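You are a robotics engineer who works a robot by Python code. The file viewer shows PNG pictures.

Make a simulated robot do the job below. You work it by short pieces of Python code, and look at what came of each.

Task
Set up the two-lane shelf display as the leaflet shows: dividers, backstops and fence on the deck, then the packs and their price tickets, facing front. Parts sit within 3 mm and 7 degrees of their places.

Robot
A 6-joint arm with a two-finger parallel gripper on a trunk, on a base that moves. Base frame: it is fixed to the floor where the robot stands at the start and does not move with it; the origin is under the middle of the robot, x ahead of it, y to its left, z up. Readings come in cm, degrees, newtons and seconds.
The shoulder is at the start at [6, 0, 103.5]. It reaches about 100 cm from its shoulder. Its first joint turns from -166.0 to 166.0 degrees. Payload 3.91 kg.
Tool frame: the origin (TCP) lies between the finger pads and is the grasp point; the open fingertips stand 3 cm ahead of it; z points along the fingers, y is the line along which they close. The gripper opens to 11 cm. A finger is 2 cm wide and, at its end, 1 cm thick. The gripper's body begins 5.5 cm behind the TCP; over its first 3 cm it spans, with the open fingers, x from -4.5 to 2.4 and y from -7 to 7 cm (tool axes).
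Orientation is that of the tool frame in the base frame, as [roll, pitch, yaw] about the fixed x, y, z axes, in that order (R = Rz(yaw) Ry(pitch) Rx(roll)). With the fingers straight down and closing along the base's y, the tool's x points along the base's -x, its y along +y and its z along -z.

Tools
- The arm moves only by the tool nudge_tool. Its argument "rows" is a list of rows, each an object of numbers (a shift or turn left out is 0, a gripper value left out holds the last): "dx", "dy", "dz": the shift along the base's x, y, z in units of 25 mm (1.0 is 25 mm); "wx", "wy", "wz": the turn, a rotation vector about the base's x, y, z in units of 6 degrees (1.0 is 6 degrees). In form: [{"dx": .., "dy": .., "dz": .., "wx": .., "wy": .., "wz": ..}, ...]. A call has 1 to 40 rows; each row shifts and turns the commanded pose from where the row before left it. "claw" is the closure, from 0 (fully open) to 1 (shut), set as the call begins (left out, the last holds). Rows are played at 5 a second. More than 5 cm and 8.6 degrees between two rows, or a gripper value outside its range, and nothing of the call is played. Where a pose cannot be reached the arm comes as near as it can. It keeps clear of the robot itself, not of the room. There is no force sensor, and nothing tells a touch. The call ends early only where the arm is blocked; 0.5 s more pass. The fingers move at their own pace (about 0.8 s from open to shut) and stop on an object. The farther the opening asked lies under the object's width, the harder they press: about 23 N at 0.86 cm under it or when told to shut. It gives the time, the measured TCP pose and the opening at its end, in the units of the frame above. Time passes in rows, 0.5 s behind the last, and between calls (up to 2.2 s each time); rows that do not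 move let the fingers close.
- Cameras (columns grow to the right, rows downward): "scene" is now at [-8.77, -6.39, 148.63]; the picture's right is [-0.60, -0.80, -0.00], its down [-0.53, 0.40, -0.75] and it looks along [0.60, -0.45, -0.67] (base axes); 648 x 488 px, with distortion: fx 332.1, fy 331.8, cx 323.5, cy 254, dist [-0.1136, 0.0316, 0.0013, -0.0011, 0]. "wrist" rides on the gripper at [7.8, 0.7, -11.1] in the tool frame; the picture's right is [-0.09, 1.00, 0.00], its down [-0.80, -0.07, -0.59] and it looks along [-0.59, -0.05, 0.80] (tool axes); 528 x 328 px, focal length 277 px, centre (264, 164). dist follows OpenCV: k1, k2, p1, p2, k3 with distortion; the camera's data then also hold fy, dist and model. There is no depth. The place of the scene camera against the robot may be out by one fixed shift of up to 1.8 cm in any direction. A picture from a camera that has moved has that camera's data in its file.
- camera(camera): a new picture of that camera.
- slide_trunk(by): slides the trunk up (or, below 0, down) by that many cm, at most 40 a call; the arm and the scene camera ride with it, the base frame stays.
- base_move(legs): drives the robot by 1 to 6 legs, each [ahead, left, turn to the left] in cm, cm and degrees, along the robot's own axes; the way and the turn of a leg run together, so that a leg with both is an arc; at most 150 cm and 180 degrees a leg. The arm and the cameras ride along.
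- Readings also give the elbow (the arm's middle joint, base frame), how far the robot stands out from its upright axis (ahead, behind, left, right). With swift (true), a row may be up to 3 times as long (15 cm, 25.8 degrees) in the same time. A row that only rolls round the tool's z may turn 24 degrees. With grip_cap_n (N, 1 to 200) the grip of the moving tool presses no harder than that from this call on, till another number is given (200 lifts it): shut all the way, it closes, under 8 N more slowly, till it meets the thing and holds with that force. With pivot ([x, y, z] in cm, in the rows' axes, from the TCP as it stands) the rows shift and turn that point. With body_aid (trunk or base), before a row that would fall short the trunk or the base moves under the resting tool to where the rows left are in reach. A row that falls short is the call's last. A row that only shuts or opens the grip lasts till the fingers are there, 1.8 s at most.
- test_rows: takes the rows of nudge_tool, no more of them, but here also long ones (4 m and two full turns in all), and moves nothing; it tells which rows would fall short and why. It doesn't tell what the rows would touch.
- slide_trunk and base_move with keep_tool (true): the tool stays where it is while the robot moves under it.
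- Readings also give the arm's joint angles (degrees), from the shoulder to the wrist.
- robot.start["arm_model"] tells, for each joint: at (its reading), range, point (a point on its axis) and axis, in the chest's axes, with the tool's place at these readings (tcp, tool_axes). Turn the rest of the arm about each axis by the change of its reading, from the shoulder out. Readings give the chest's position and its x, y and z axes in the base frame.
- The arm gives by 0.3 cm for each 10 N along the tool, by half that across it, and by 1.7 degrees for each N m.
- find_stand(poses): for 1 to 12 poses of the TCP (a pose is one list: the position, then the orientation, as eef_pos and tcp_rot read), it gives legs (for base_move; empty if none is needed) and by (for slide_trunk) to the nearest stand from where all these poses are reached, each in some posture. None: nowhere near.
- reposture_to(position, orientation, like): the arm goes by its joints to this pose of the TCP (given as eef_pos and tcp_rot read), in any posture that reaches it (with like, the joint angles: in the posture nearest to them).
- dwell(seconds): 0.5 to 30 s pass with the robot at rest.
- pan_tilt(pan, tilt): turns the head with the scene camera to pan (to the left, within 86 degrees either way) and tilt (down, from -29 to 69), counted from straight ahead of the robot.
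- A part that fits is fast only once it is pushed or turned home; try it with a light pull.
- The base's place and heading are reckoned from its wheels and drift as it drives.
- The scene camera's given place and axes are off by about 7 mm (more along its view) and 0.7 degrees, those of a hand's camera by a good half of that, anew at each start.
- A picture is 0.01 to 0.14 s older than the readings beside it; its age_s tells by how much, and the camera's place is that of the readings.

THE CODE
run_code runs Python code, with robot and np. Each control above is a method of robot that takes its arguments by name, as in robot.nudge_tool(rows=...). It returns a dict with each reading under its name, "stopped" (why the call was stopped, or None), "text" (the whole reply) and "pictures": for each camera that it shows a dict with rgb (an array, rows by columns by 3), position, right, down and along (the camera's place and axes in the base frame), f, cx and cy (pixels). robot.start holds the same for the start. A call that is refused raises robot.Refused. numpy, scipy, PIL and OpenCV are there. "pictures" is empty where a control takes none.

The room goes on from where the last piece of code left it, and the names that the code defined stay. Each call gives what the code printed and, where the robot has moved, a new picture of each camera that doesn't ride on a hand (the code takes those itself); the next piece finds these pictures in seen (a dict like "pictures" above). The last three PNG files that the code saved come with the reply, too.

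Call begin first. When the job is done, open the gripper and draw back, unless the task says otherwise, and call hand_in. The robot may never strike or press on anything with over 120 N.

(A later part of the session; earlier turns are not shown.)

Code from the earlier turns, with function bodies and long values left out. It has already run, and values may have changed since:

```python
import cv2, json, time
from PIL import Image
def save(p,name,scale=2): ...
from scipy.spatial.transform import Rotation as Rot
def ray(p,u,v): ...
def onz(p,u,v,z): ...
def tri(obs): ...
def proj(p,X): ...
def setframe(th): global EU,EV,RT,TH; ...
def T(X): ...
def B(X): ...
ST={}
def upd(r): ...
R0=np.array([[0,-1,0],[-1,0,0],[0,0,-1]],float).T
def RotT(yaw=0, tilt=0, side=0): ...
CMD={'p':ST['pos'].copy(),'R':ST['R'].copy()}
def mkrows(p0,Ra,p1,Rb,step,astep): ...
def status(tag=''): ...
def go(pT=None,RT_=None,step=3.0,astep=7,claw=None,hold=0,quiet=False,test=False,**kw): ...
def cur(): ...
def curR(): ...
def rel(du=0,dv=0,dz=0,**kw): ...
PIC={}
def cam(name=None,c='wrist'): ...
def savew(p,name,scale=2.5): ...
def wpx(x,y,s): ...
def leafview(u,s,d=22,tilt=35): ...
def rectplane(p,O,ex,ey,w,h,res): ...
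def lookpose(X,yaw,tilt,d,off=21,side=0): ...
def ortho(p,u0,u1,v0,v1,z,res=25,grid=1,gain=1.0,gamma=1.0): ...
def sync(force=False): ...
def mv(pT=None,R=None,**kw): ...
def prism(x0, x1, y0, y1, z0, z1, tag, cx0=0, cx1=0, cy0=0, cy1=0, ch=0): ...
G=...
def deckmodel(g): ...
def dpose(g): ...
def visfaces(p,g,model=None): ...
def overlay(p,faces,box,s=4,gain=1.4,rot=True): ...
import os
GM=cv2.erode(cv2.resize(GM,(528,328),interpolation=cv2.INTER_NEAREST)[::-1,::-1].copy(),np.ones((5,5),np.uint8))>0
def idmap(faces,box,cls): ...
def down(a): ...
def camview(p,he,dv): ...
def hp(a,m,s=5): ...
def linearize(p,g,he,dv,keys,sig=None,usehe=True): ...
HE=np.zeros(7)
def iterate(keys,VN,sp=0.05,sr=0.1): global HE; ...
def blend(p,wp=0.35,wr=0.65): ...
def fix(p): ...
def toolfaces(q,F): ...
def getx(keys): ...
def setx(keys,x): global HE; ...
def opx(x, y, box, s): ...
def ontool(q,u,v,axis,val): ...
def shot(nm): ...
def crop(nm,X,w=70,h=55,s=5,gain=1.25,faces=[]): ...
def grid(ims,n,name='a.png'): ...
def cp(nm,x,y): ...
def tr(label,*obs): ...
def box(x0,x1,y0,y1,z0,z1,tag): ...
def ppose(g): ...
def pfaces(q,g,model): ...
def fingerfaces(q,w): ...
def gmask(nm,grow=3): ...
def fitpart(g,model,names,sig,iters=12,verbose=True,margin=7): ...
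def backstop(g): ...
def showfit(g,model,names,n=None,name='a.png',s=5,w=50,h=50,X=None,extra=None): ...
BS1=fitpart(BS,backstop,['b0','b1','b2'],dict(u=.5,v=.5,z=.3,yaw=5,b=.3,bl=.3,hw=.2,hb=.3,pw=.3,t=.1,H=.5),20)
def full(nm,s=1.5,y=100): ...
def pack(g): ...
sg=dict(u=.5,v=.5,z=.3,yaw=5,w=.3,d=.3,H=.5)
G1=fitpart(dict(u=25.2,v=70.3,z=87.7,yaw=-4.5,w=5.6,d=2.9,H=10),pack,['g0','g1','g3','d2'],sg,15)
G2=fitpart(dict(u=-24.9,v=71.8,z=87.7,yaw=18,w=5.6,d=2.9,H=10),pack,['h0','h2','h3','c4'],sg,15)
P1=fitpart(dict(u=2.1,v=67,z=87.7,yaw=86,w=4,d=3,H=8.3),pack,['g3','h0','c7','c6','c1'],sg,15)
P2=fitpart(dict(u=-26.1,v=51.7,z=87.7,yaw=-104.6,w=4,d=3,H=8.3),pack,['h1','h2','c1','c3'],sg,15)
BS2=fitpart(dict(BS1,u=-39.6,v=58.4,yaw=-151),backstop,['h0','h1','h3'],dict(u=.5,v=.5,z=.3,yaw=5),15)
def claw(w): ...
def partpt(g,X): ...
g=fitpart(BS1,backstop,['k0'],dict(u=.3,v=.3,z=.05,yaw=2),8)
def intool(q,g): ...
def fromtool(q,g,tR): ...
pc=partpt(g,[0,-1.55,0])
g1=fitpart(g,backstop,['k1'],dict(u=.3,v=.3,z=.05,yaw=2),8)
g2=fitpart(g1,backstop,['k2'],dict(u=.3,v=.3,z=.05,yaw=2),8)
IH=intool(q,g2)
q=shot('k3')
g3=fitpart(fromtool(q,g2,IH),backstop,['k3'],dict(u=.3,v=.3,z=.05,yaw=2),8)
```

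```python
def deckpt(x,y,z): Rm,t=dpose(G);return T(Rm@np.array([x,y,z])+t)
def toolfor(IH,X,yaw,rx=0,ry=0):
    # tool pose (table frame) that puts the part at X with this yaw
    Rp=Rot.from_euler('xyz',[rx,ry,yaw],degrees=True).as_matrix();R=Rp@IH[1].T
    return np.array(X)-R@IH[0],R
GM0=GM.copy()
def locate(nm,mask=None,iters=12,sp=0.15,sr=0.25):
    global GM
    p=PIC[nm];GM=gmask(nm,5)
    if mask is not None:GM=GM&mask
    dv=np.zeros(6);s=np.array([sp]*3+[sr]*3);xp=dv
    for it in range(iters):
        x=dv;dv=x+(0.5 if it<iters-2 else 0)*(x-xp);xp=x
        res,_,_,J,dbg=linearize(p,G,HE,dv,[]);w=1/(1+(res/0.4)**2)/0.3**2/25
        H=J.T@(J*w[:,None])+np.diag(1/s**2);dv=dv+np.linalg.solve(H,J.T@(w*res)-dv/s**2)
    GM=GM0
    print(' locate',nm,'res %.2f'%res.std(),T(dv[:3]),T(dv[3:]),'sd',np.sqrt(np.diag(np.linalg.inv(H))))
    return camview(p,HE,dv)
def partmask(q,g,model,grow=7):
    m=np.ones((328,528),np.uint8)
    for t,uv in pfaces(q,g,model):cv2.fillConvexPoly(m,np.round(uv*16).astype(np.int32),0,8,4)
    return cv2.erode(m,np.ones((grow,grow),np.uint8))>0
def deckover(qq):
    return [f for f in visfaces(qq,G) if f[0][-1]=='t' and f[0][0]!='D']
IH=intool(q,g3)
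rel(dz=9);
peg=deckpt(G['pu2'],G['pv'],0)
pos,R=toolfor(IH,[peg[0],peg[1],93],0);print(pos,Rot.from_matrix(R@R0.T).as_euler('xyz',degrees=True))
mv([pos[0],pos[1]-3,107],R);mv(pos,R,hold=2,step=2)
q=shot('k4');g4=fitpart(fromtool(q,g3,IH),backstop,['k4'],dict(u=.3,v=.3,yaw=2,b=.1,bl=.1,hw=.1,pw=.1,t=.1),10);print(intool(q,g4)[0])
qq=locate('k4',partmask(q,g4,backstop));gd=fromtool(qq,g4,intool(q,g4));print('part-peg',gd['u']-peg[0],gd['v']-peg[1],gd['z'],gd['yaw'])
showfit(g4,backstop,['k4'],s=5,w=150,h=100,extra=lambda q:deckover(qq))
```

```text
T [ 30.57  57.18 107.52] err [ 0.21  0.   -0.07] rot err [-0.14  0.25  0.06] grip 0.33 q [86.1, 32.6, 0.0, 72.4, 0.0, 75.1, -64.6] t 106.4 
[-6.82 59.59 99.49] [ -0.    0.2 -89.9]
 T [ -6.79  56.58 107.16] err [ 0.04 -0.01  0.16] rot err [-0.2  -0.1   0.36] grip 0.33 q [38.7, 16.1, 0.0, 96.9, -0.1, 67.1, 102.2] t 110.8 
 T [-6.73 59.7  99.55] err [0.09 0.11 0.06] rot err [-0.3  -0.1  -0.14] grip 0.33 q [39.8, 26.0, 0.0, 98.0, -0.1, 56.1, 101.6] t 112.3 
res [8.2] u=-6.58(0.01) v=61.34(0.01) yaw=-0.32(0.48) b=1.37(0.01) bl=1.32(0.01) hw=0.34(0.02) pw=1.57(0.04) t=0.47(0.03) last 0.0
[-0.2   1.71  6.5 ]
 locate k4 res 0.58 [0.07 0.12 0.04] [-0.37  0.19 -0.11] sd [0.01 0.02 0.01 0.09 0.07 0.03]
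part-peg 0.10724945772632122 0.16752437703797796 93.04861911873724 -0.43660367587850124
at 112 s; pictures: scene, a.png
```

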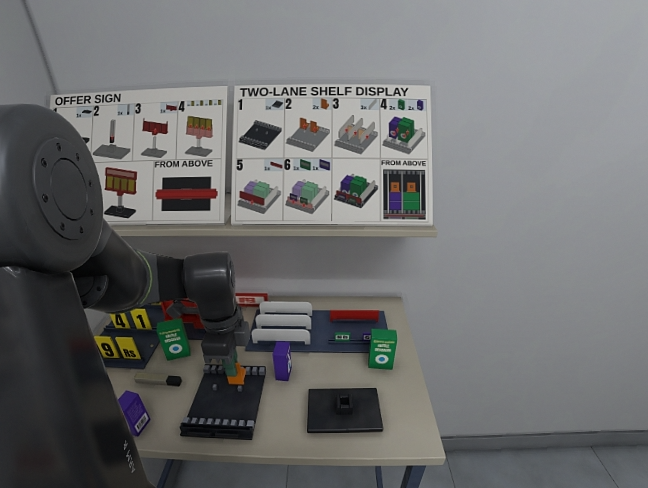

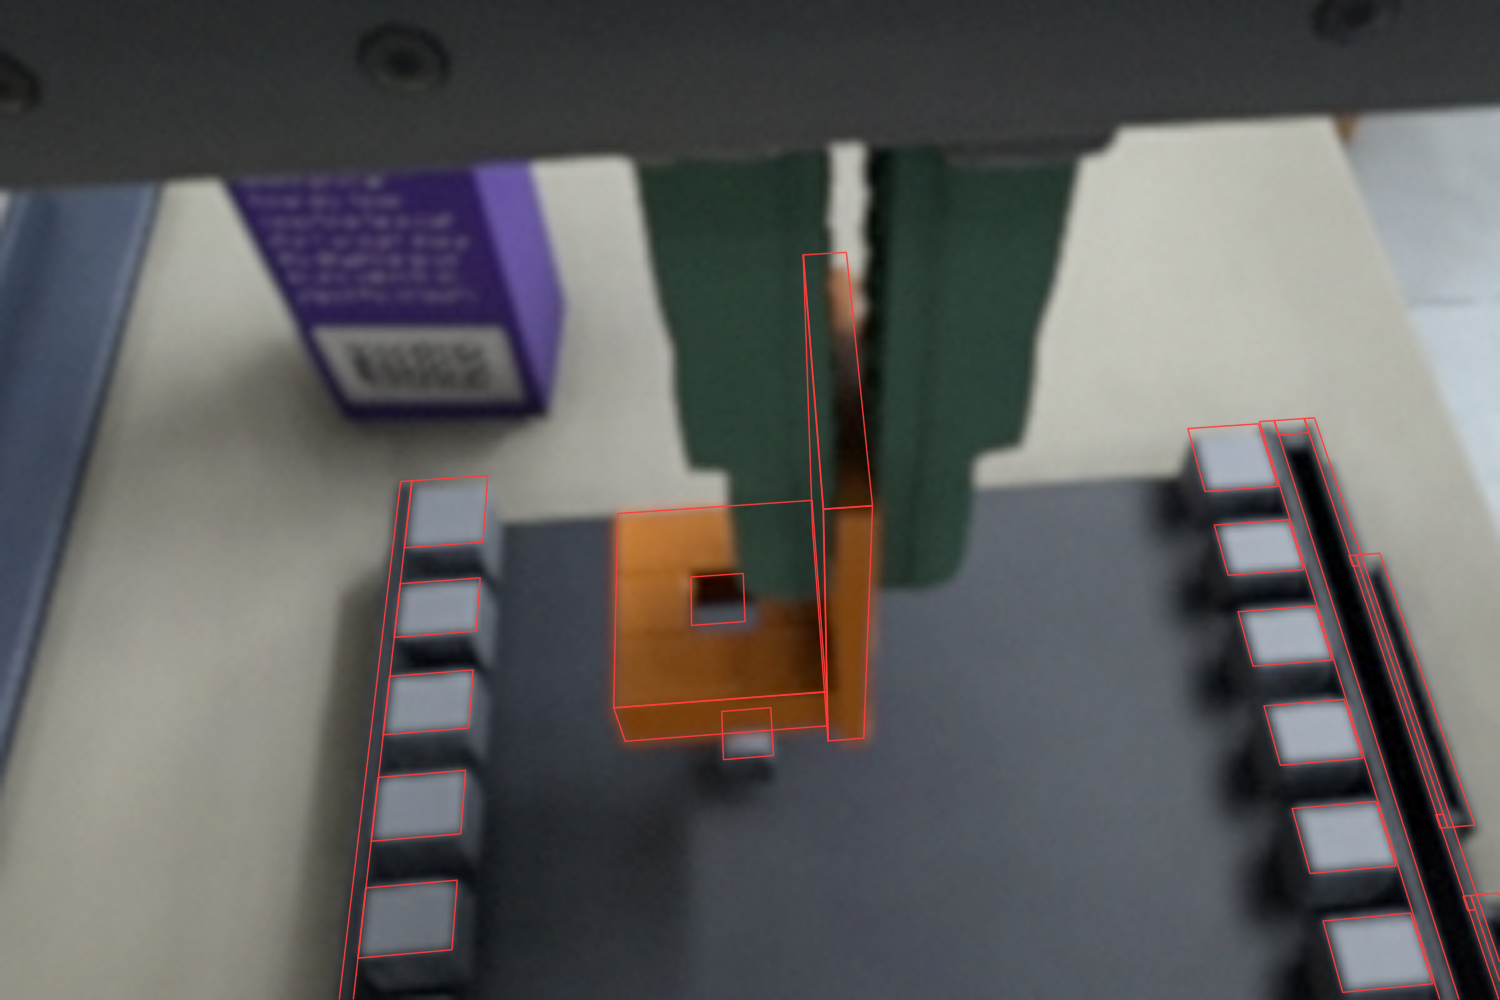

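```python
IH=(np.array([-0.15,1.64,6.5]),IH[1])
def check(nm,g,model,IH,target,show=True,s=5,w=150,h=100,mask=None):
    q=shot(nm);gq=fromtool(q,g,IH);m=partmask(q,gq,model)
    qq=locate(nm,m if mask is None else m&mask);gd=fromtool(qq,g,IH)
    e=np.array([gd['u']-target[0],gd['v']-target[1]]);print(' part-target',e,'z %.2f'%gd['z'],'rx,ry,yaw',np.round([gd['rx'],gd['ry'],gd['yaw']],2))
    if show:showfit(gq,model,[nm],s=s,w=w,h=h,extra=lambda q:deckover(qq))
    return e,gd
rel(-0.06,-0.10,-2.6,step=1,hold=2)
e,gd=check('k5',BS1,backstop,IH,peg)
```

```text
T [-6.92 59.48 96.97] err [-0.05 -0.02  0.07] rot err [-0.28 -0.09 -0.13] grip 0.33 q [39.6, 28.4, 0.0, 99.9, -0.1, 51.8, 101.8] t 113.4 
 locate k5 res 0.57 [0.01 0.03 0.02] [-0.25  0.12 -0.06] sd [0.01 0.01 0.01 0.08 0.06 0.03]
 part-target [-0.1  -0.12] z 90.43 rx,ry,yaw [-0.45  0.05 -0.15]
at 113 s; pictures: scene, a.png
```

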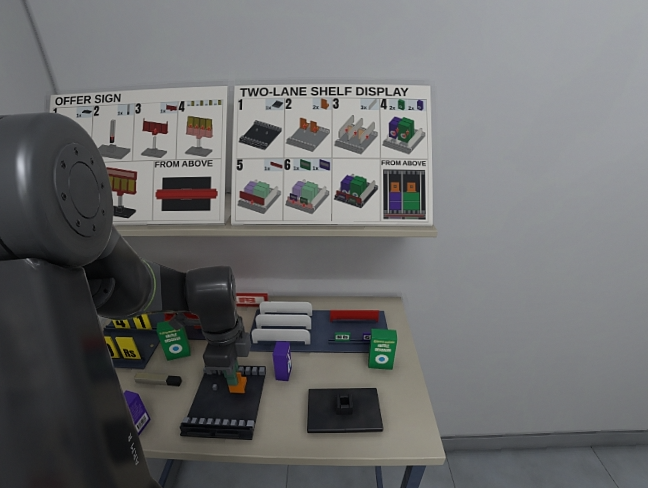

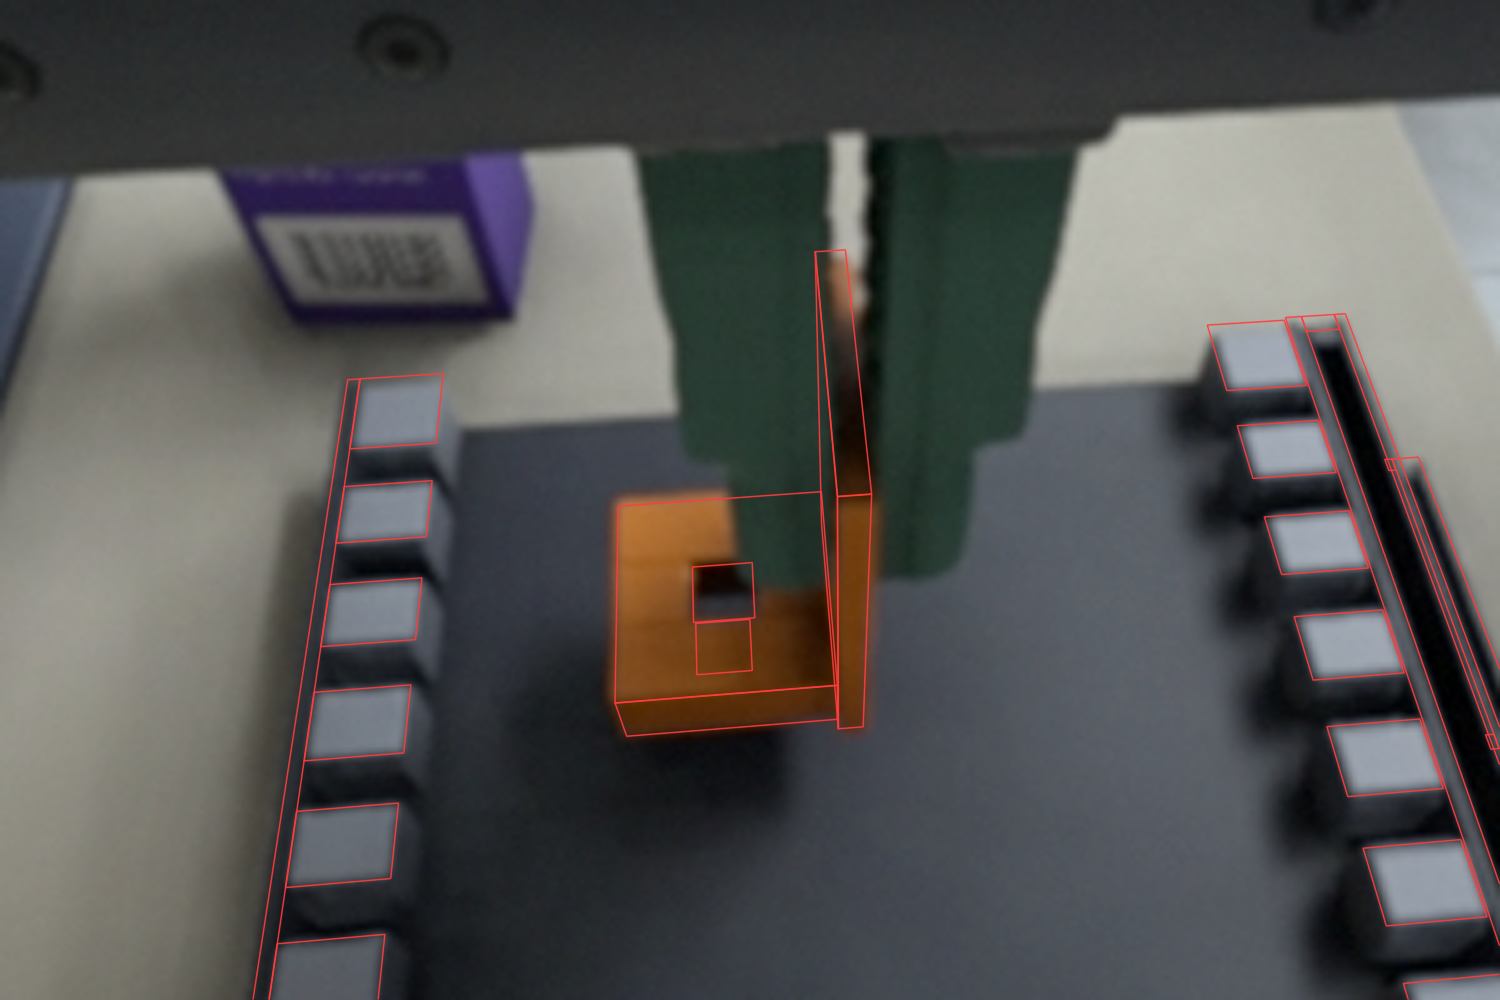

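```python
rel(0.07,0.08,-0.35,step=0.5,hold=1);e,gd=check('k6',BS1,backstop,IH,peg,show=False)
rel(-0.6*e[0],-0.6*e[1],-0.5,step=0.3,hold=1);e,gd=check('k7',BS1,backstop,IH,peg,show=False)
rel(0,0,-0.4,step=0.3,hold=1);e,gd=check('k8',BS1,backstop,IH,peg)
```

```text
T [-6.73 59.59 96.59] err [0.08 0.01 0.04] rot err [-0.28 -0.09 -0.13] grip 0.33 q [39.7, 28.9, 0.0, 99.8, -0.1, 51.4, 101.7] t 114.2 
 locate k6 res 0.56 [-0.03  0.08  0.07] [-0.28  0.2  -0.09] sd [0.01 0.01 0.01 0.07 0.06 0.03]
 part-target [-0.04  0.02] z 90.13 rx,ry,yaw [-0.49  0.13 -0.19]
 T [-6.76 59.77 96.25] err [0.02 0.21 0.2 ] rot err [-0.18  0.11 -0.03] grip 0.33 q [39.8, 29.3, 0.0, 100.1, 0.1, 50.5, 101.4] t 114.9 
 locate k7 res 0.55 [-0.03  0.04  0.09] [-0.37  0.26 -0.18] sd [0.01 0.01 0.01 0.07 0.06 0.03]
 part-target [-0.06  0.03] z 89.70 rx,ry,yaw [-0.51  0.32 -0.21]
 T [-6.66 59.66 95.7 ] err [0.12 0.09 0.05] rot err [-0.18  0.21 -0.02] grip 0.33 q [39.9, 29.8, 0.0, 100.3, 0.3, 49.9, 101.2] t 115.6 
 locate k8 res 0.57 [-0.07  0.07  0.1 ] [-0.32  0.27 -0.12] sd [0.01 0.01 0.   0.07 0.06 0.03]
 part-target [-0.07  0.02] z 89.26 rx,ry,yaw [-0.46  0.4  -0.15]
at 116 s; pictures: scene, a.png
```

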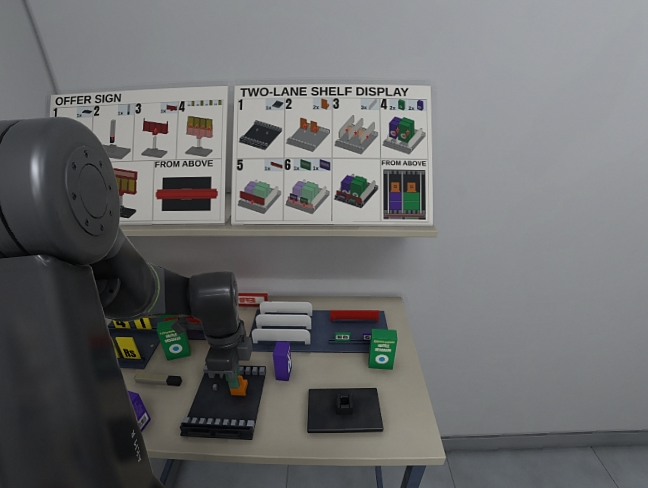

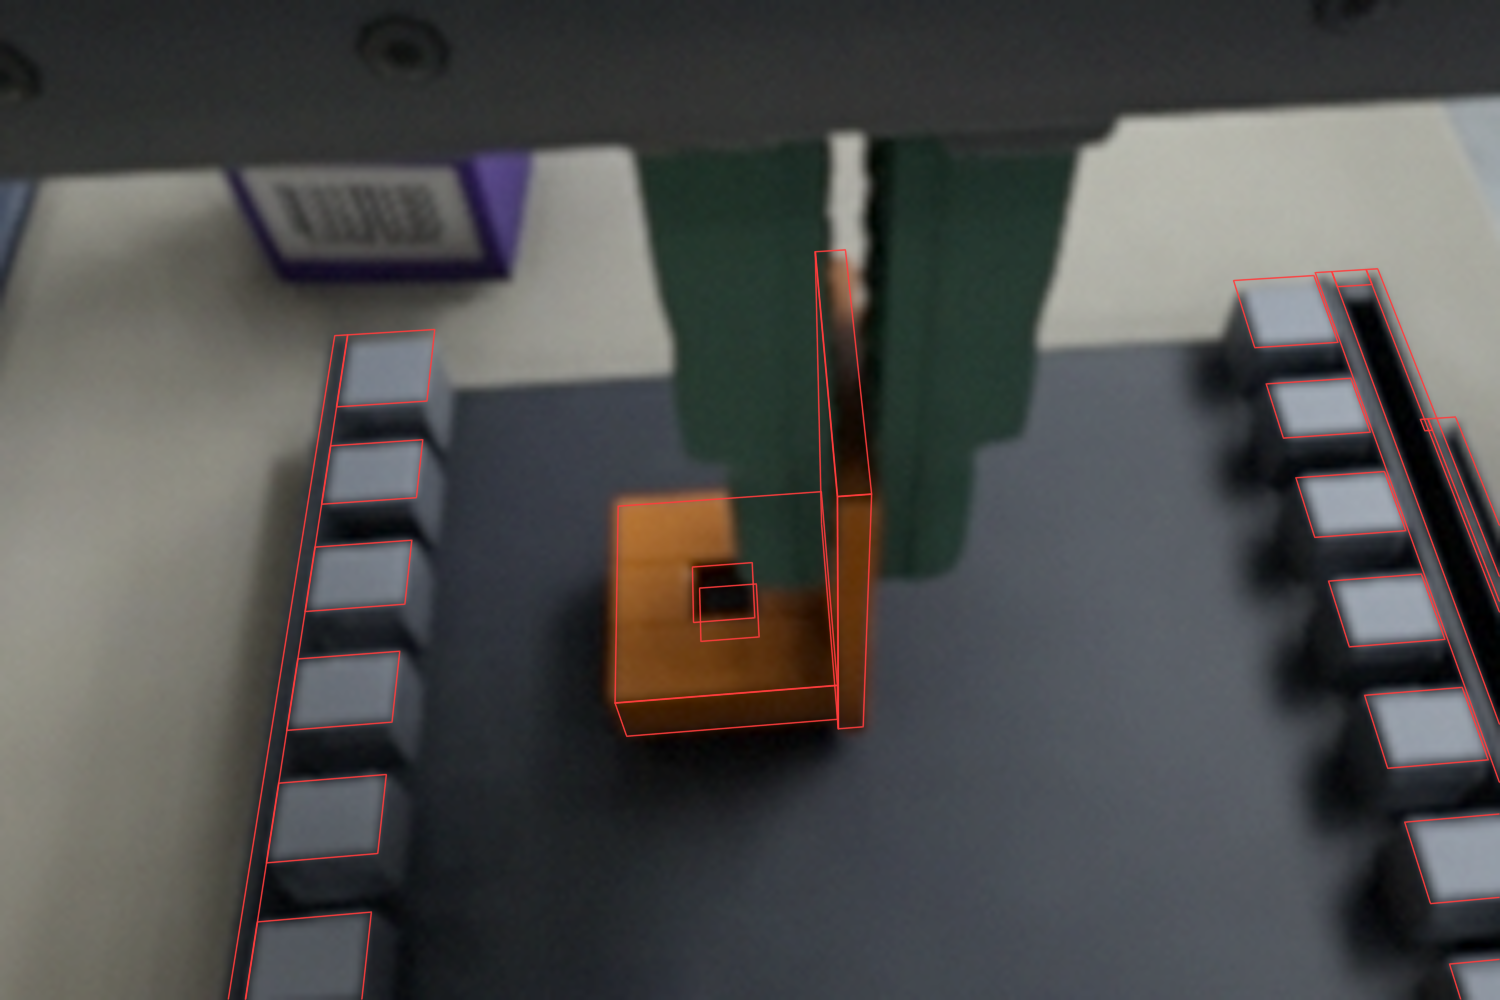

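```python
for i,dz in enumerate([-0.3,-0.25,-0.2]):
    rel(0,0,dz,step=0.3,hold=1);e,gd=check('k9%d'%i,BS1,backstop,IH,peg,show=(i==2))
```

```text
T [-6.92 59.68 95.43] err [-0.14  0.12  0.08] rot err [-0.28  0.01 -0.03] grip 0.33 q [39.8, 30.2, 0.0, 100.5, 0.1, 49.4, 101.5] t 116.3 
 locate k90 res 0.57 [-0.02  0.05  0.05] [-0.3   0.25 -0.14] sd [0.01 0.01 0.   0.07 0.06 0.03]
 part-target [-0.1   0.01] z 88.92 rx,ry,yaw [-0.51  0.25 -0.16]
 T [-6.92 59.68 95.43] err [-0.13  0.11  0.33] rot err [-0.18  0.01 -0.03] grip 0.33 q [39.8, 30.2, 0.0, 100.5, 0.0, 49.3, 101.5] t 116.7 
 locate k91 res 0.57 [-0.04  0.04  0.18] [-0.34  0.27 -0.11] sd [0.01 0.01 0.   0.07 0.06 0.03]
 part-target [-0.11  0.  ] z 88.89 rx,ry,yaw [-0.48  0.27 -0.14]
 T [-6.92 59.67 95.43] err [-0.14  0.1   0.53] rot err [-0.18  0.01 -0.03] grip 0.33 q [39.8, 30.3, 0.0, 100.5, 0.0, 49.2, 101.6] t 117.2 
 locate k92 res 0.75 [-0.05  0.08  0.1 ] [ 0.01 -0.81 -0.06] sd [0.01 0.01 0.01 0.07 0.06 0.03]
 part-target [-0.    0.08] z 88.69 rx,ry,yaw [-0.13 -0.81 -0.09]
at 117 s; pictures: scene, a.png
```

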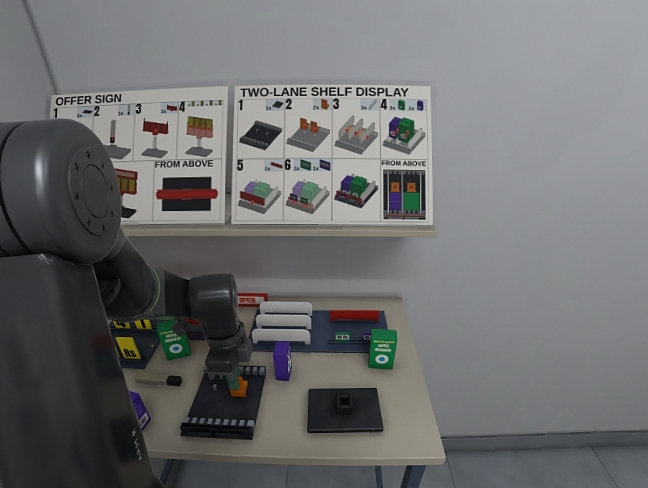

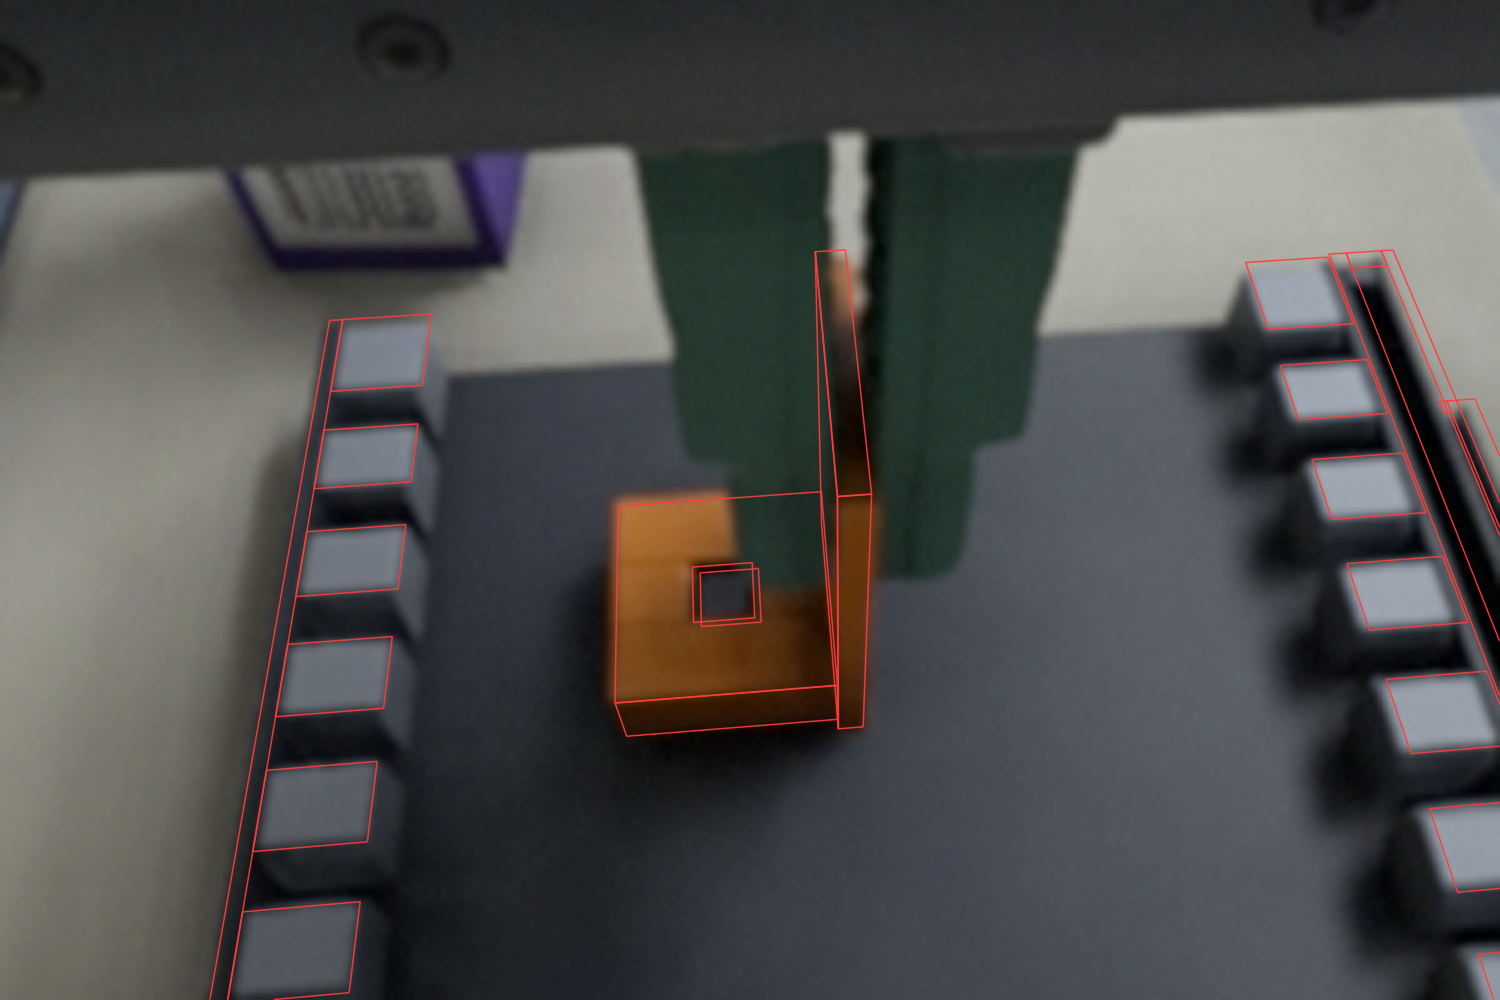

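```python
def blend(p,wp=0.35,wr=0.65):
    if 'blended' in p:return
    p['cp0']=p['cp'];p['cR0']=p['cR'];d=p['tcp']-p['cp'];d=d-np.clip(d,-0.15,0.15)*(1-wp)
    p['cp']=p['cp']+d;p['cR']=Rot.from_rotvec(wr*Rot.from_matrix(p['R']@p['cR'].T).as_rotvec()).as_matrix()@p['cR'];p['blended']=1
rel(dz=0.4);go(claw=claw(3.0),hold=4);mv(cur()+[0,0,6],step=1.5);shot('m0')
mv([-8,57,108],RotT(0,0));mv([-25,57,107],RotT(80,0))
pc=partpt(BS2,[0,-1.55,0]);print(pc,BS2['yaw']+270)
go([pc[0],pc[1],102],RotT(BS2['yaw']+270,0),test=True)
grid([full('m0',3,110)],1)
```

```text
T [-6.92 59.68 95.43] err [-0.14  0.12  0.13] rot err [-0.18  0.01 -0.03] grip 0.33 q [39.8, 30.2, 0.0, 100.5, 0.0, 49.4, 101.5] t 117.6 
 T [-6.74 59.59 95.35] err [0.04 0.02 0.05] rot err [-0.28  0.01 -0.03] grip 3.04 q [39.9, 30.2, 0.0, 100.5, 0.0, 49.3, 101.4] t 119.2 
 T [ -6.77  59.61 101.43] err [0.02 0.04 0.13] rot err [-0.18  0.01 -0.03] grip 3.04 q [39.9, 24.1, 0.0, 96.9, 0.0, 59.0, 101.4] t 120.4 
 T [ -7.85  57.04 107.88] err [ 0.15  0.04 -0.12] rot err [-0.1   0.1   0.16] grip 3.04 q [37.4, 16.0, 0.0, 95.2, 0.2, 68.7, 13.7] t 123.4 
 T [-24.96  56.93 107.05] err [ 0.04 -0.07  0.05] rot err [-0.12 -0.08 -0.04] grip 3.04 q [15.7, 22.5, 0.0, 88.5, -0.1, 69.2, -44.3] t 126.3 
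[-40.24  59.87  88.44] 113.0827447414222
every row is in reach
at 126 s; pictures: scene, a.png
```

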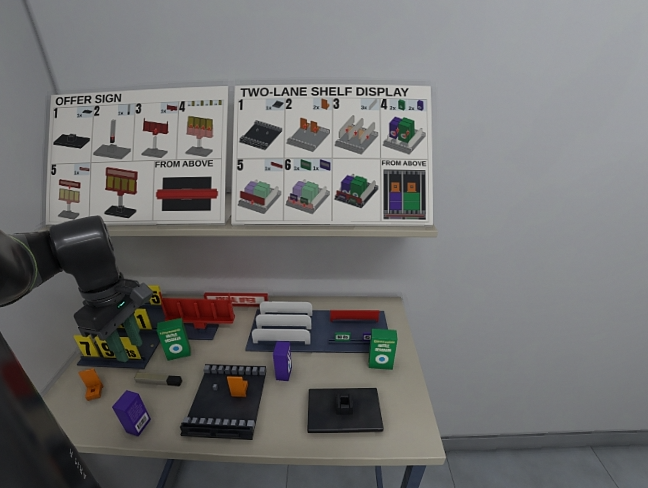

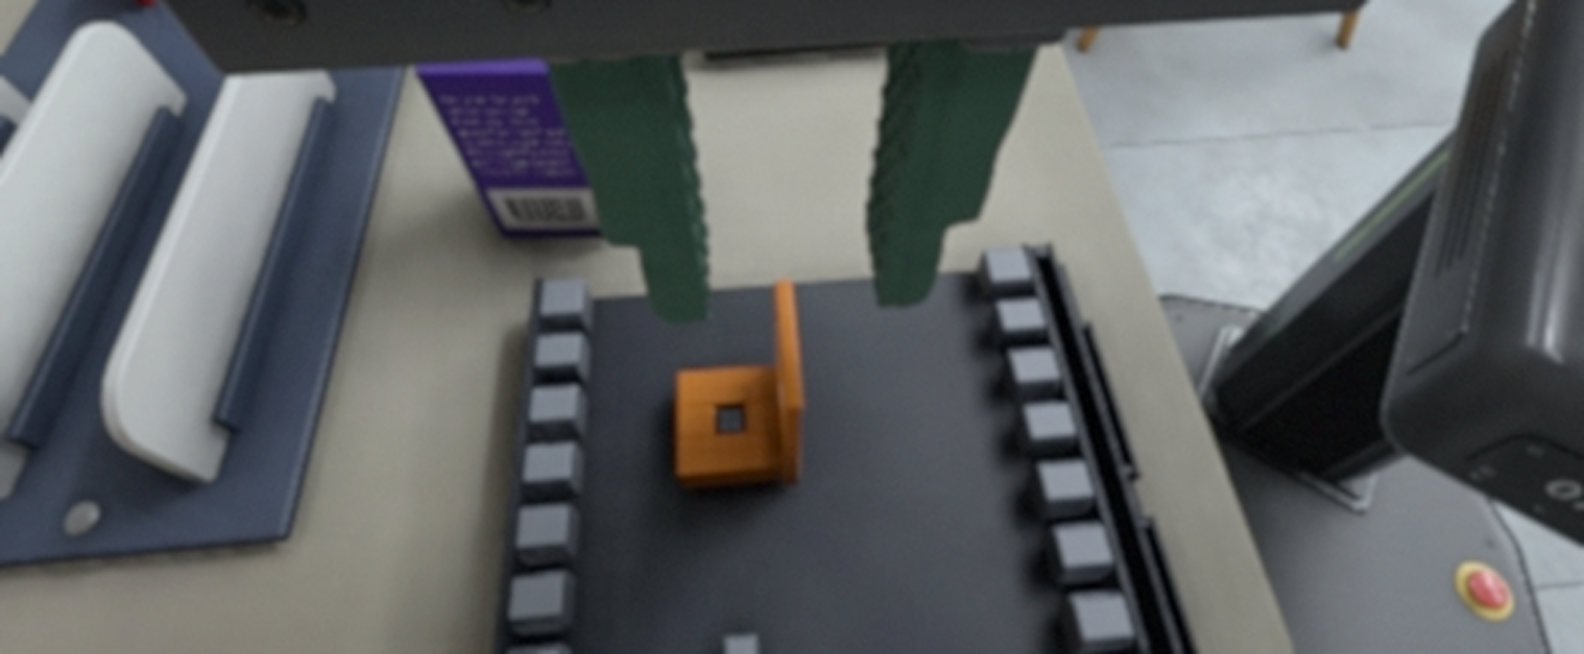

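```python
mv([pc[0]+3,pc[1],103],RotT(113,0),hold=2);shot('n0')
mv([pc[0],pc[1],98.5],hold=2,step=1.5);q=shot('n1')
g=fitpart(BS2,backstop,['n0','n1','h0','h3'],dict(u=.3,v=.3,z=.3,yaw=3),12)
g=fitpart(g,backstop,['n1'],dict(u=.3,v=.3,z=.05,yaw=2),8)
showfit(g,backstop,['n0','n1'],s=4,w=90,h=70)
```

```text
T [-37.14  59.91 102.93] err [ 0.1   0.04 -0.07] rot err [-0.11 -0.26  0.36] grip 3.04 q [6.9, 35.6, 0.0, 75.8, 0.0, 68.7, -68.9] t 127.7 
 T [-40.22  59.97  98.47] err [ 0.03  0.1  -0.03] rot err [0.01 0.02 0.13] grip 3.04 q [4.6, 40.8, 0.0, 74.9, 0.0, 64.3, -66.4] t 129.6 
res [5.8 5.5 4.4 4.9] u=-39.74(0.01) v=58.50(0.01) z=88.36(0.02) yaw=-156.60(0.23) last 0.2
res [5.3] u=-39.76(0.02) v=58.48(0.01) z=88.33(0.04) yaw=-156.14(0.37) last 0.0
at 130 s; pictures: scene, a.png
```

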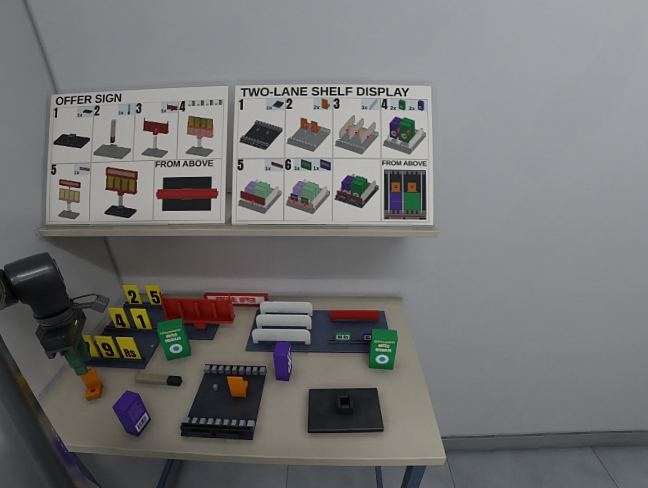

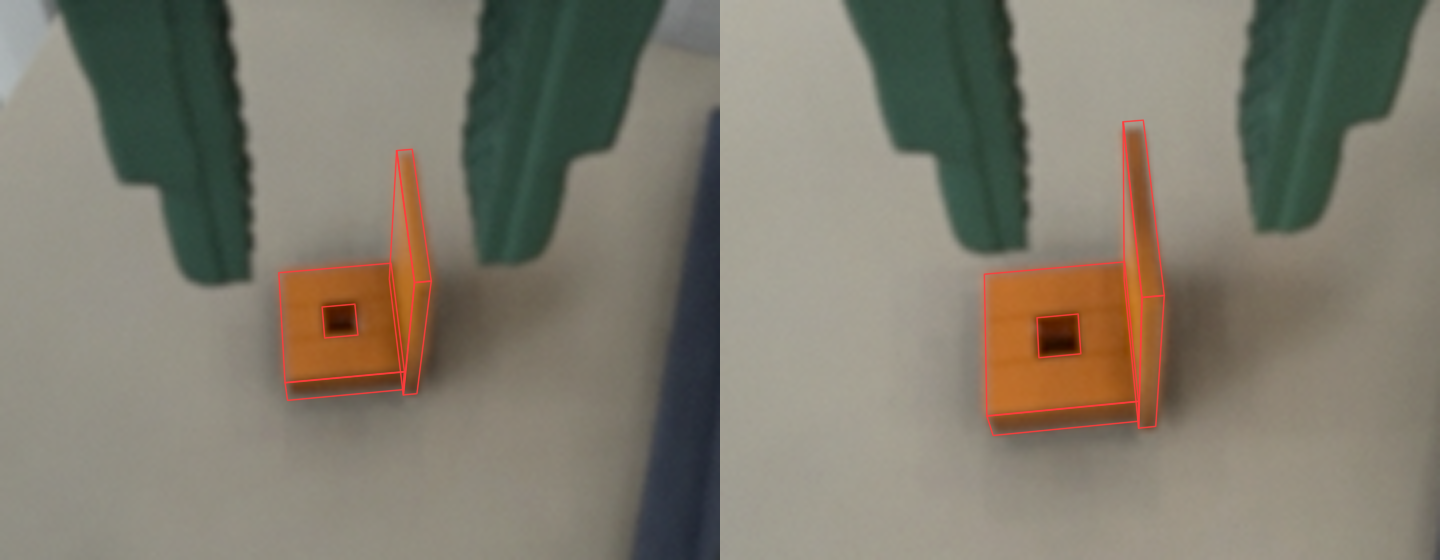

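```python
pc=partpt(g,[0,-1.58,0])
mv([pc[0],pc[1],g['z']+6.5],RotT(113.6,0),step=1,hold=2)
go(claw=1,hold=5);q=shot('n2')
g2=fitpart(g,backstop,['n2'],dict(u=.3,v=.3,z=.05,yaw=2),8);IH=intool(q,g2);print(IH[0])
rel(dz=4,step=1,hold=2);q=shot('n3')
g3=fitpart(fromtool(q,g2,IH),backstop,['n3'],dict(u=.3,v=.3,z=.05,yaw=2),8);IH=intool(q,g3);print(IH[0])
IH=(IH[0]+[0.04,0,0],IH[1])
rel(dz=8)
peg=deckpt(G['pu1'],G['pv'],0)
pos,R=toolfor(IH,[peg[0],peg[1],93],0);print(pos,Rot.from_matrix(R@R0.T).as_euler('xyz',degrees=True))
mv([-26,57,108],RotT(10,0));mv([pos[0],pos[1]-1,107],R);mv(pos,R,hold=2,step=2)
e,gd=check('n4',BS1,backstop,IH,peg,show=False)
rel(-0.6*e[0],-0.6*e[1],-2.6,step=1,hold=2)
e,gd=check('n5',BS1,backstop,IH,peg)
```

```text
T [-40.3   60.01  94.65] err [ 0.1   0.09 -0.18] rot err [-0.18 -0.08  0.06] grip 3.04 q [4.6, 43.9, 0.0, 76.6, 0.1, 59.7, -67.0] t 130.8 
 T [-40.37  60.13  94.87] err [0.02 0.2  0.05] rot err [-0.22 -0.21  0.06] grip 0.31 q [4.6, 43.9, 0.0, 76.5, 0.1, 59.9, -67.0] t 132.6 
res [5.3] u=-39.77(0.02) v=58.47(0.02) z=88.33(0.04) yaw=-155.79(0.54) last 0.0
[-0.06  1.63  6.51]
 T [-40.34  60.01  98.97] err [0.05 0.08 0.15] rot err [-0.22 -0.21  0.06] grip 0.31 q [4.5, 40.7, 0.0, 74.5, 0.1, 65.0, -66.9] t 133.9 
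res [8.2] u=-39.78(0.02) v=58.43(0.02) z=92.35(0.04) yaw=-155.70(0.50) last 0.3
[-0.08  1.62  6.53]
 T [-40.39  59.95 106.68] err [-0.    0.03 -0.14] rot err [-0.22 -0.21  0.06] grip 0.31 q [4.6, 35.9, 0.0, 68.6, 0.1, 75.7, -66.9] t 135.0 
[-12.29  59.61  99.52] [ -0.07   0.2  -90.66]
 T [-26.02  57.21 108.07] err [-0.02  0.21  0.07] rot err [ 0.05 -0.3  -0.04] grip 0.31 q [14.8, 22.5, 0.0, 86.7, -0.1, 71.0, 26.7] t 138.5 
 T [-12.17  58.73 106.93] err [ 0.12  0.12 -0.07] rot err [-0.1  -0.06  0.32] grip 0.31 q [32.1, 19.3, 0.0, 92.8, -0.1, 67.8, 109.6] t 142.5 
 T [-12.38  59.71  99.55] err [-0.09  0.09  0.03] rot err [-0.2  -0.16 -0.28] grip 0.31 q [32.4, 26.6, 0.0, 97.1, -0.1, 56.3, 109.8] t 143.9 
 locate n4 res 0.64 [-0.04  0.06  0.05] [-0.1   0.14  0.01] sd [0.01 0.01 0.01 0.07 0.06 0.03]
 part-target [-0.07  0.07] z 93.06 rx,ry,yaw [-0.23  0.03 -0.18]
 T [-12.17  59.48  96.95] err [ 0.08 -0.1   0.03] rot err [-0.19 -0.15 -0.26] grip 0.31 q [32.5, 29.0, 0.0, 98.8, -0.1, 52.1, 109.7] t 144.9 
 locate n5 res 0.60 [-0.04  0.09  0.07] [-0.05  0.17  0.  ] sd [0.01 0.01 0.01 0.06 0.06 0.03]
 part-target [ 0.03 -0.  ] z 90.47 rx,ry,yaw [-0.19  0.06 -0.19]
at 145 s; pictures: scene, a.png
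```

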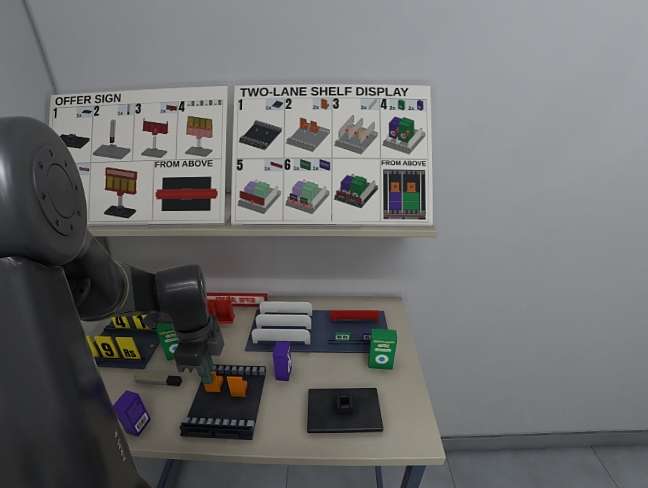

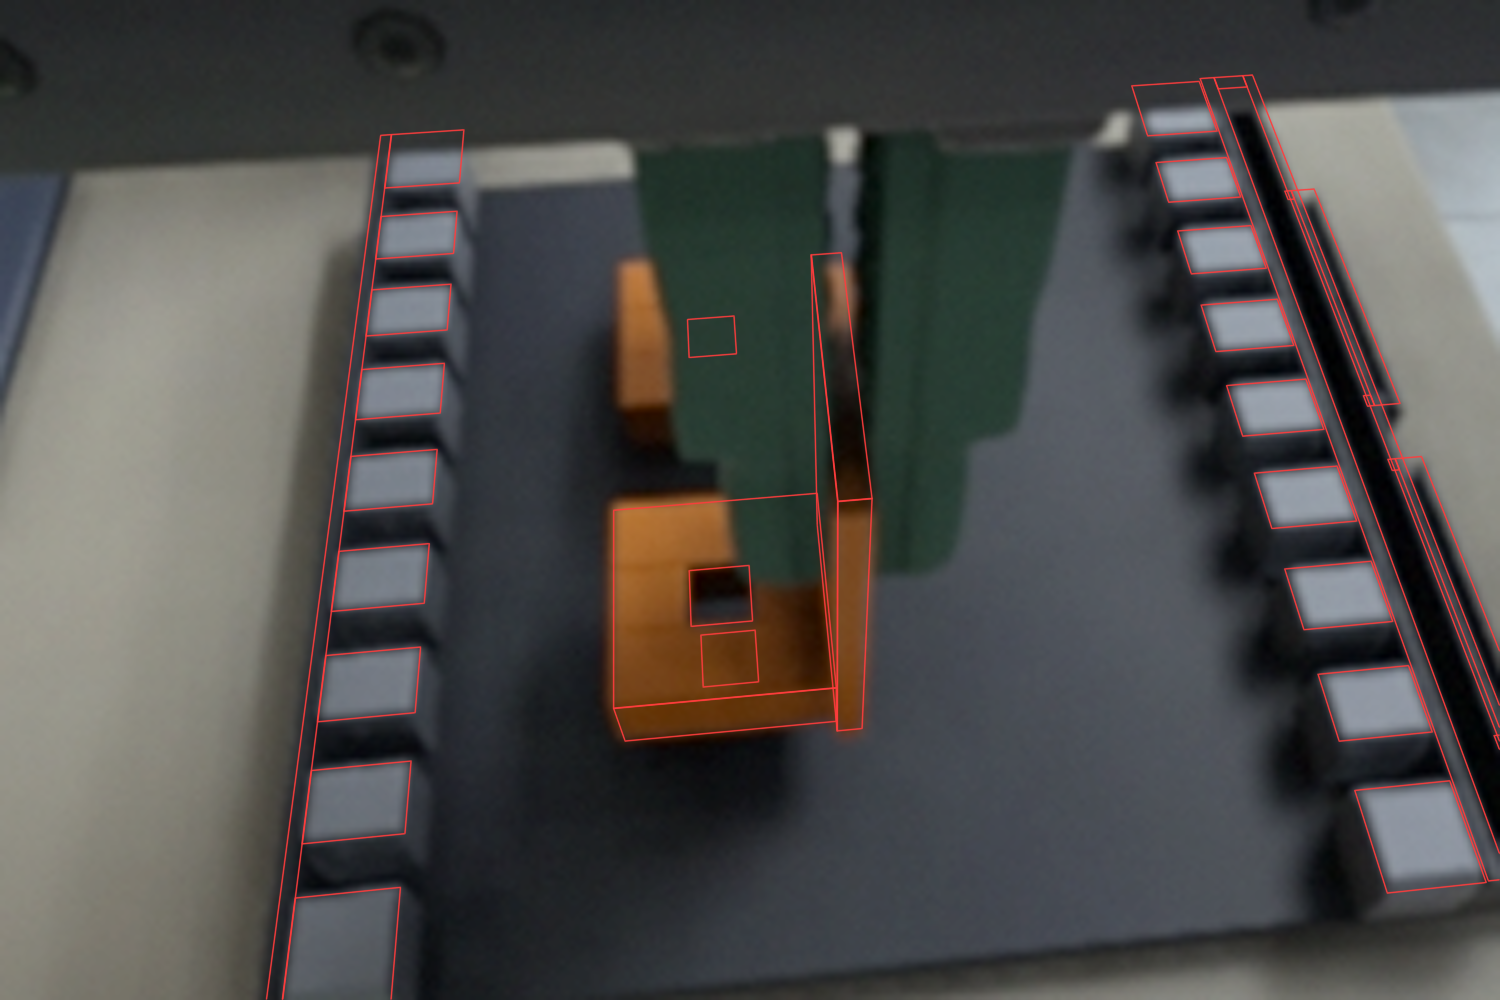

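```python
rel(-0.06,0,-0.7,step=0.35,hold=1);e,gd=check('n6',BS1,backstop,IH,peg,show=False)
for i,dz in enumerate([-0.5,-0.35,-0.3]):
    rel(0,0,dz,step=0.3,hold=1);e,gd=check('n7%d'%i,BS1,backstop,IH,peg,show=(i==2))
    if (ST['pos']-CMD['p'])[2]>0.35:break
```

```text
T [-12.49  59.65  96.23] err [-0.17  0.07  0.01] rot err [-0.18  0.05 -0.06] grip 0.31 q [32.4, 29.8, 0.0, 99.0, 0.1, 51.0, 109.6] t 145.9 
 locate n6 res 0.63 [-0.05  0.04  0.11] [-0.06  0.27 -0.07] sd [0.01 0.01 0.01 0.06 0.06 0.03]
 part-target [-0.18  0.02] z 89.81 rx,ry,yaw [-0.19  0.29 -0.14]
 T [-12.44  59.71  95.79] err [-0.12  0.14  0.07] rot err [-0.08  0.25 -0.06] grip 0.31 q [32.5, 30.3, 0.0, 99.3, 0.3, 50.3, 109.3] t 146.5 
 locate n70 res 0.62 [-0.05  0.04  0.13] [-0.16  0.22 -0.07] sd [0.01 0.01 0.01 0.07 0.06 0.03]
 part-target [-0.17  0.04] z 89.35 rx,ry,yaw [-0.23  0.36 -0.13]
 T [-12.46  59.64  95.57] err [-0.14  0.06  0.2 ] rot err [ 0.02  0.05 -0.16] grip 0.31 q [32.4, 30.5, 0.0, 99.3, 0.1, 50.0, 109.6] t 147.2 
 locate n71 res 0.62 [-0.11  0.05  0.18] [-0.27  0.18 -0.04] sd [0.01 0.01 0.01 0.07 0.06 0.03]
 part-target [-0.2   0.01] z 89.13 rx,ry,yaw [-0.28  0.2  -0.16]
 T [-12.46  59.63  95.56] err [-0.15  0.06  0.49] rot err [ 0.12  0.05 -0.16] grip 0.31 q [32.4, 30.6, 0.0, 99.3, 0.1, 49.9, 109.7] t 147.8 
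 locate n72 res 0.62 [-0.11  0.05  0.19] [-0.25  0.15 -0.  ] sd [0.01 0.01 0.01 0.07 0.06 0.03]
 part-target [-0.2   0.01] z 89.13 rx,ry,yaw [-0.19  0.17 -0.13]
at 148 s; pictures: scene, a.png
```

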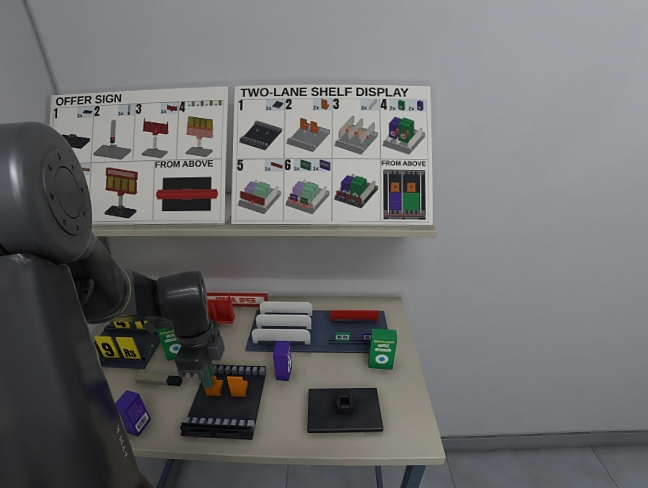

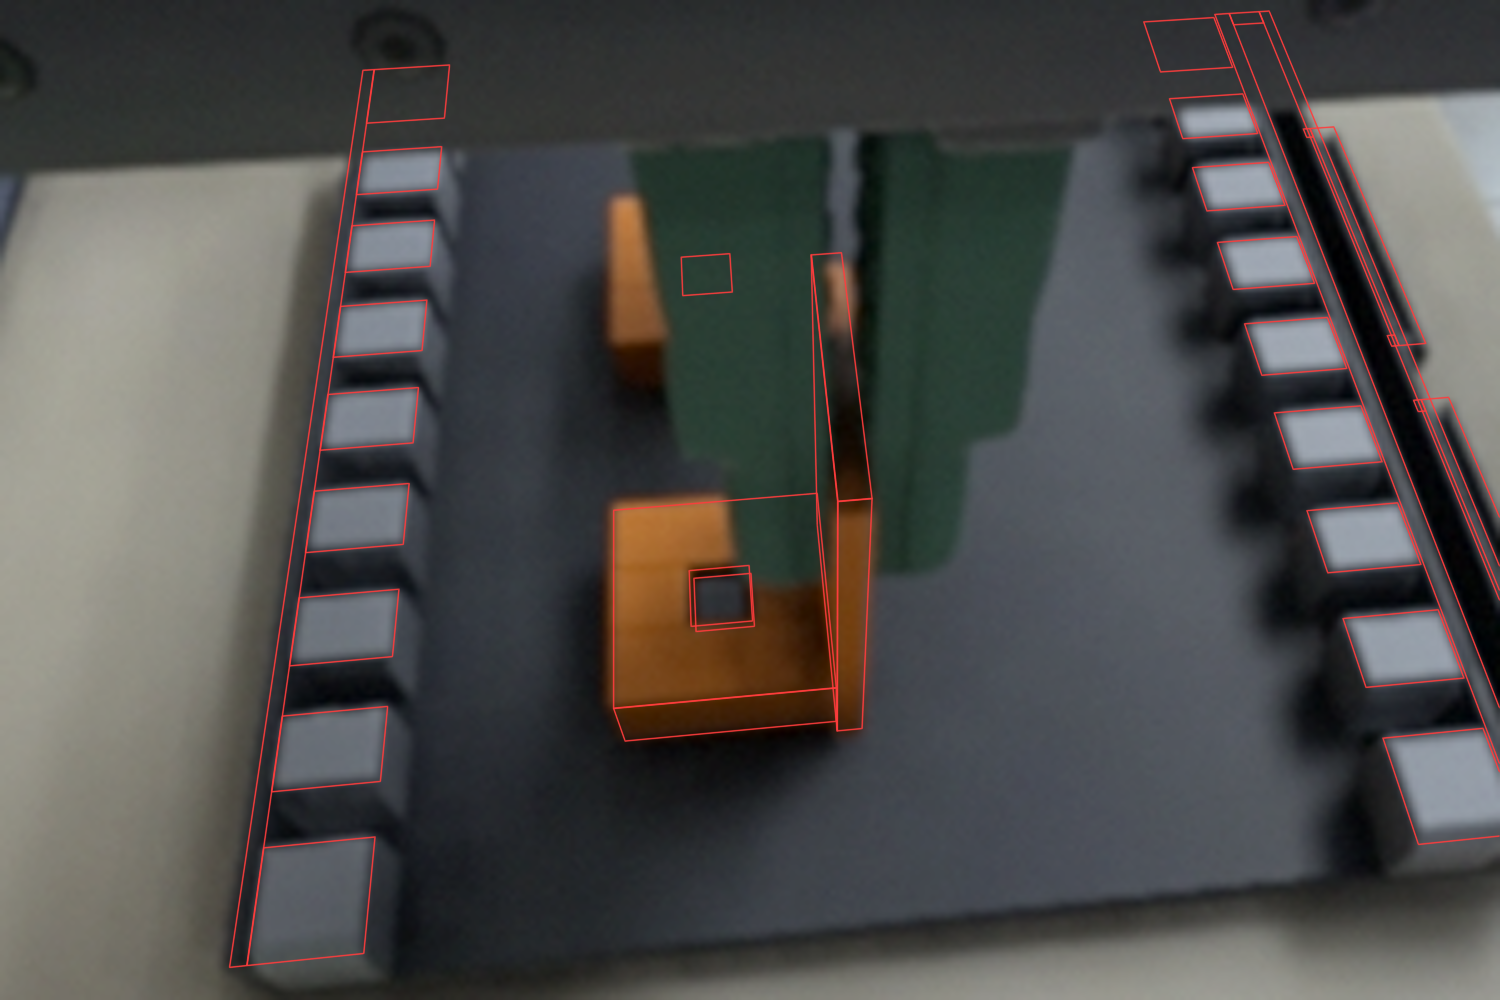

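```python
rel(0.06,0,0.4);go(claw=claw(3.0),hold=4);mv(cur()+[0,0,6],step=1.5,hold=2);shot('m1')
mv([-9,56,103],RotT(0,0),claw=0);mv([-9,55,100],RotT(0,12),hold=2);shot('m2')
mv([-7,61,102],RotT(80,0),hold=2);shot('m3')
for n in['m1','m2','m3']:
    qq=locate(n);PIC[n]['cp']=qq['t_'];PIC[n]['cR']=qq['R_']
BL=fitpart(dict(BS1,u=-12.23,v=61.26,z=88.9,yaw=0),backstop,['m1','m2','m3'],dict(u=.3,v=.3,z=.3,yaw=3),12)
BR=fitpart(dict(BS1,u=-6.63,v=61.26,z=88.9,yaw=0),backstop,['m1','m2','m3'],dict(u=.3,v=.3,z=.3,yaw=3),12)
showfit(BL,backstop,['m2','m3'],s=4,w=95,h=80,extra=lambda q:pfaces(q,BR,backstop))
```

```text
T [-12.46  59.64  95.57] err [-0.2   0.06  0.1 ] rot err [ 0.02  0.05 -0.16] grip 0.31 q [32.4, 30.5, 0.0, 99.3, 0.1, 50.0, 109.6] t 148.2 
 T [-12.16  59.69  95.59] err [0.09 0.11 0.12] rot err [-0.08  0.05 -0.16] grip 3.0 q [32.6, 30.6, 0.0, 99.5, 0.1, 49.9, 109.4] t 150.2 
 T [-12.26  59.63 101.47] err [-0.    0.06 -0.  ] rot err [ 0.02  0.05 -0.16] grip 3.0 q [32.6, 24.7, 0.0, 95.8, 0.1, 59.3, 109.5] t 151.5 
 T [ -8.95  56.03 103.04] err [0.05 0.03 0.04] rot err [0.2  0.1  0.36] grip 11.0 q [35.5, 18.7, 0.0, 101.1, 0.0, 60.0, 15.5] t 154.6 
 T [-8.87 55.09 99.99] err [ 0.13  0.09 -0.01] rot err [ 0.   -0.1   0.04] grip 11.0 q [33.0, 16.4, 0.0, 112.8, -6.0, 39.6, 22.4] t 155.5 
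 T [ -6.9   60.99 102.04] err [ 0.1  -0.01  0.04] rot err [-0.08  0.12 -0.04] grip 11.0 q [39.9, 25.1, 0.0, 94.1, 0.1, 60.8, -68.5] t 158.6 
 locate m1 res 0.56 [-0.06  0.03  0.08] [-0.06  0.1   0.11] sd [0.02 0.02 0.01 0.08 0.09 0.03]
 locate m2 res 0.35 [ 0.04 -0.1  -0.03] [-0.01 -0.19  0.23] sd [0.01 0.01 0.01 0.06 0.06 0.02]
 locate m3 res 0.41 [0.08 0.14 0.06] [-0.3   0.07  0.15] sd [0.02 0.02 0.01 0.08 0.07 0.03]
res [7.8 5.9 7.4] u=-12.28(0.01) v=61.23(0.01) z=88.92(0.02) yaw=-0.24(0.24) last 0.1
res [7.6 4.4 8. ] u=-6.68(0.01) v=61.21(0.01) z=88.72(0.02) yaw=0.97(0.27) last 0.0
at 159 s; pictures: scene, a.png
```

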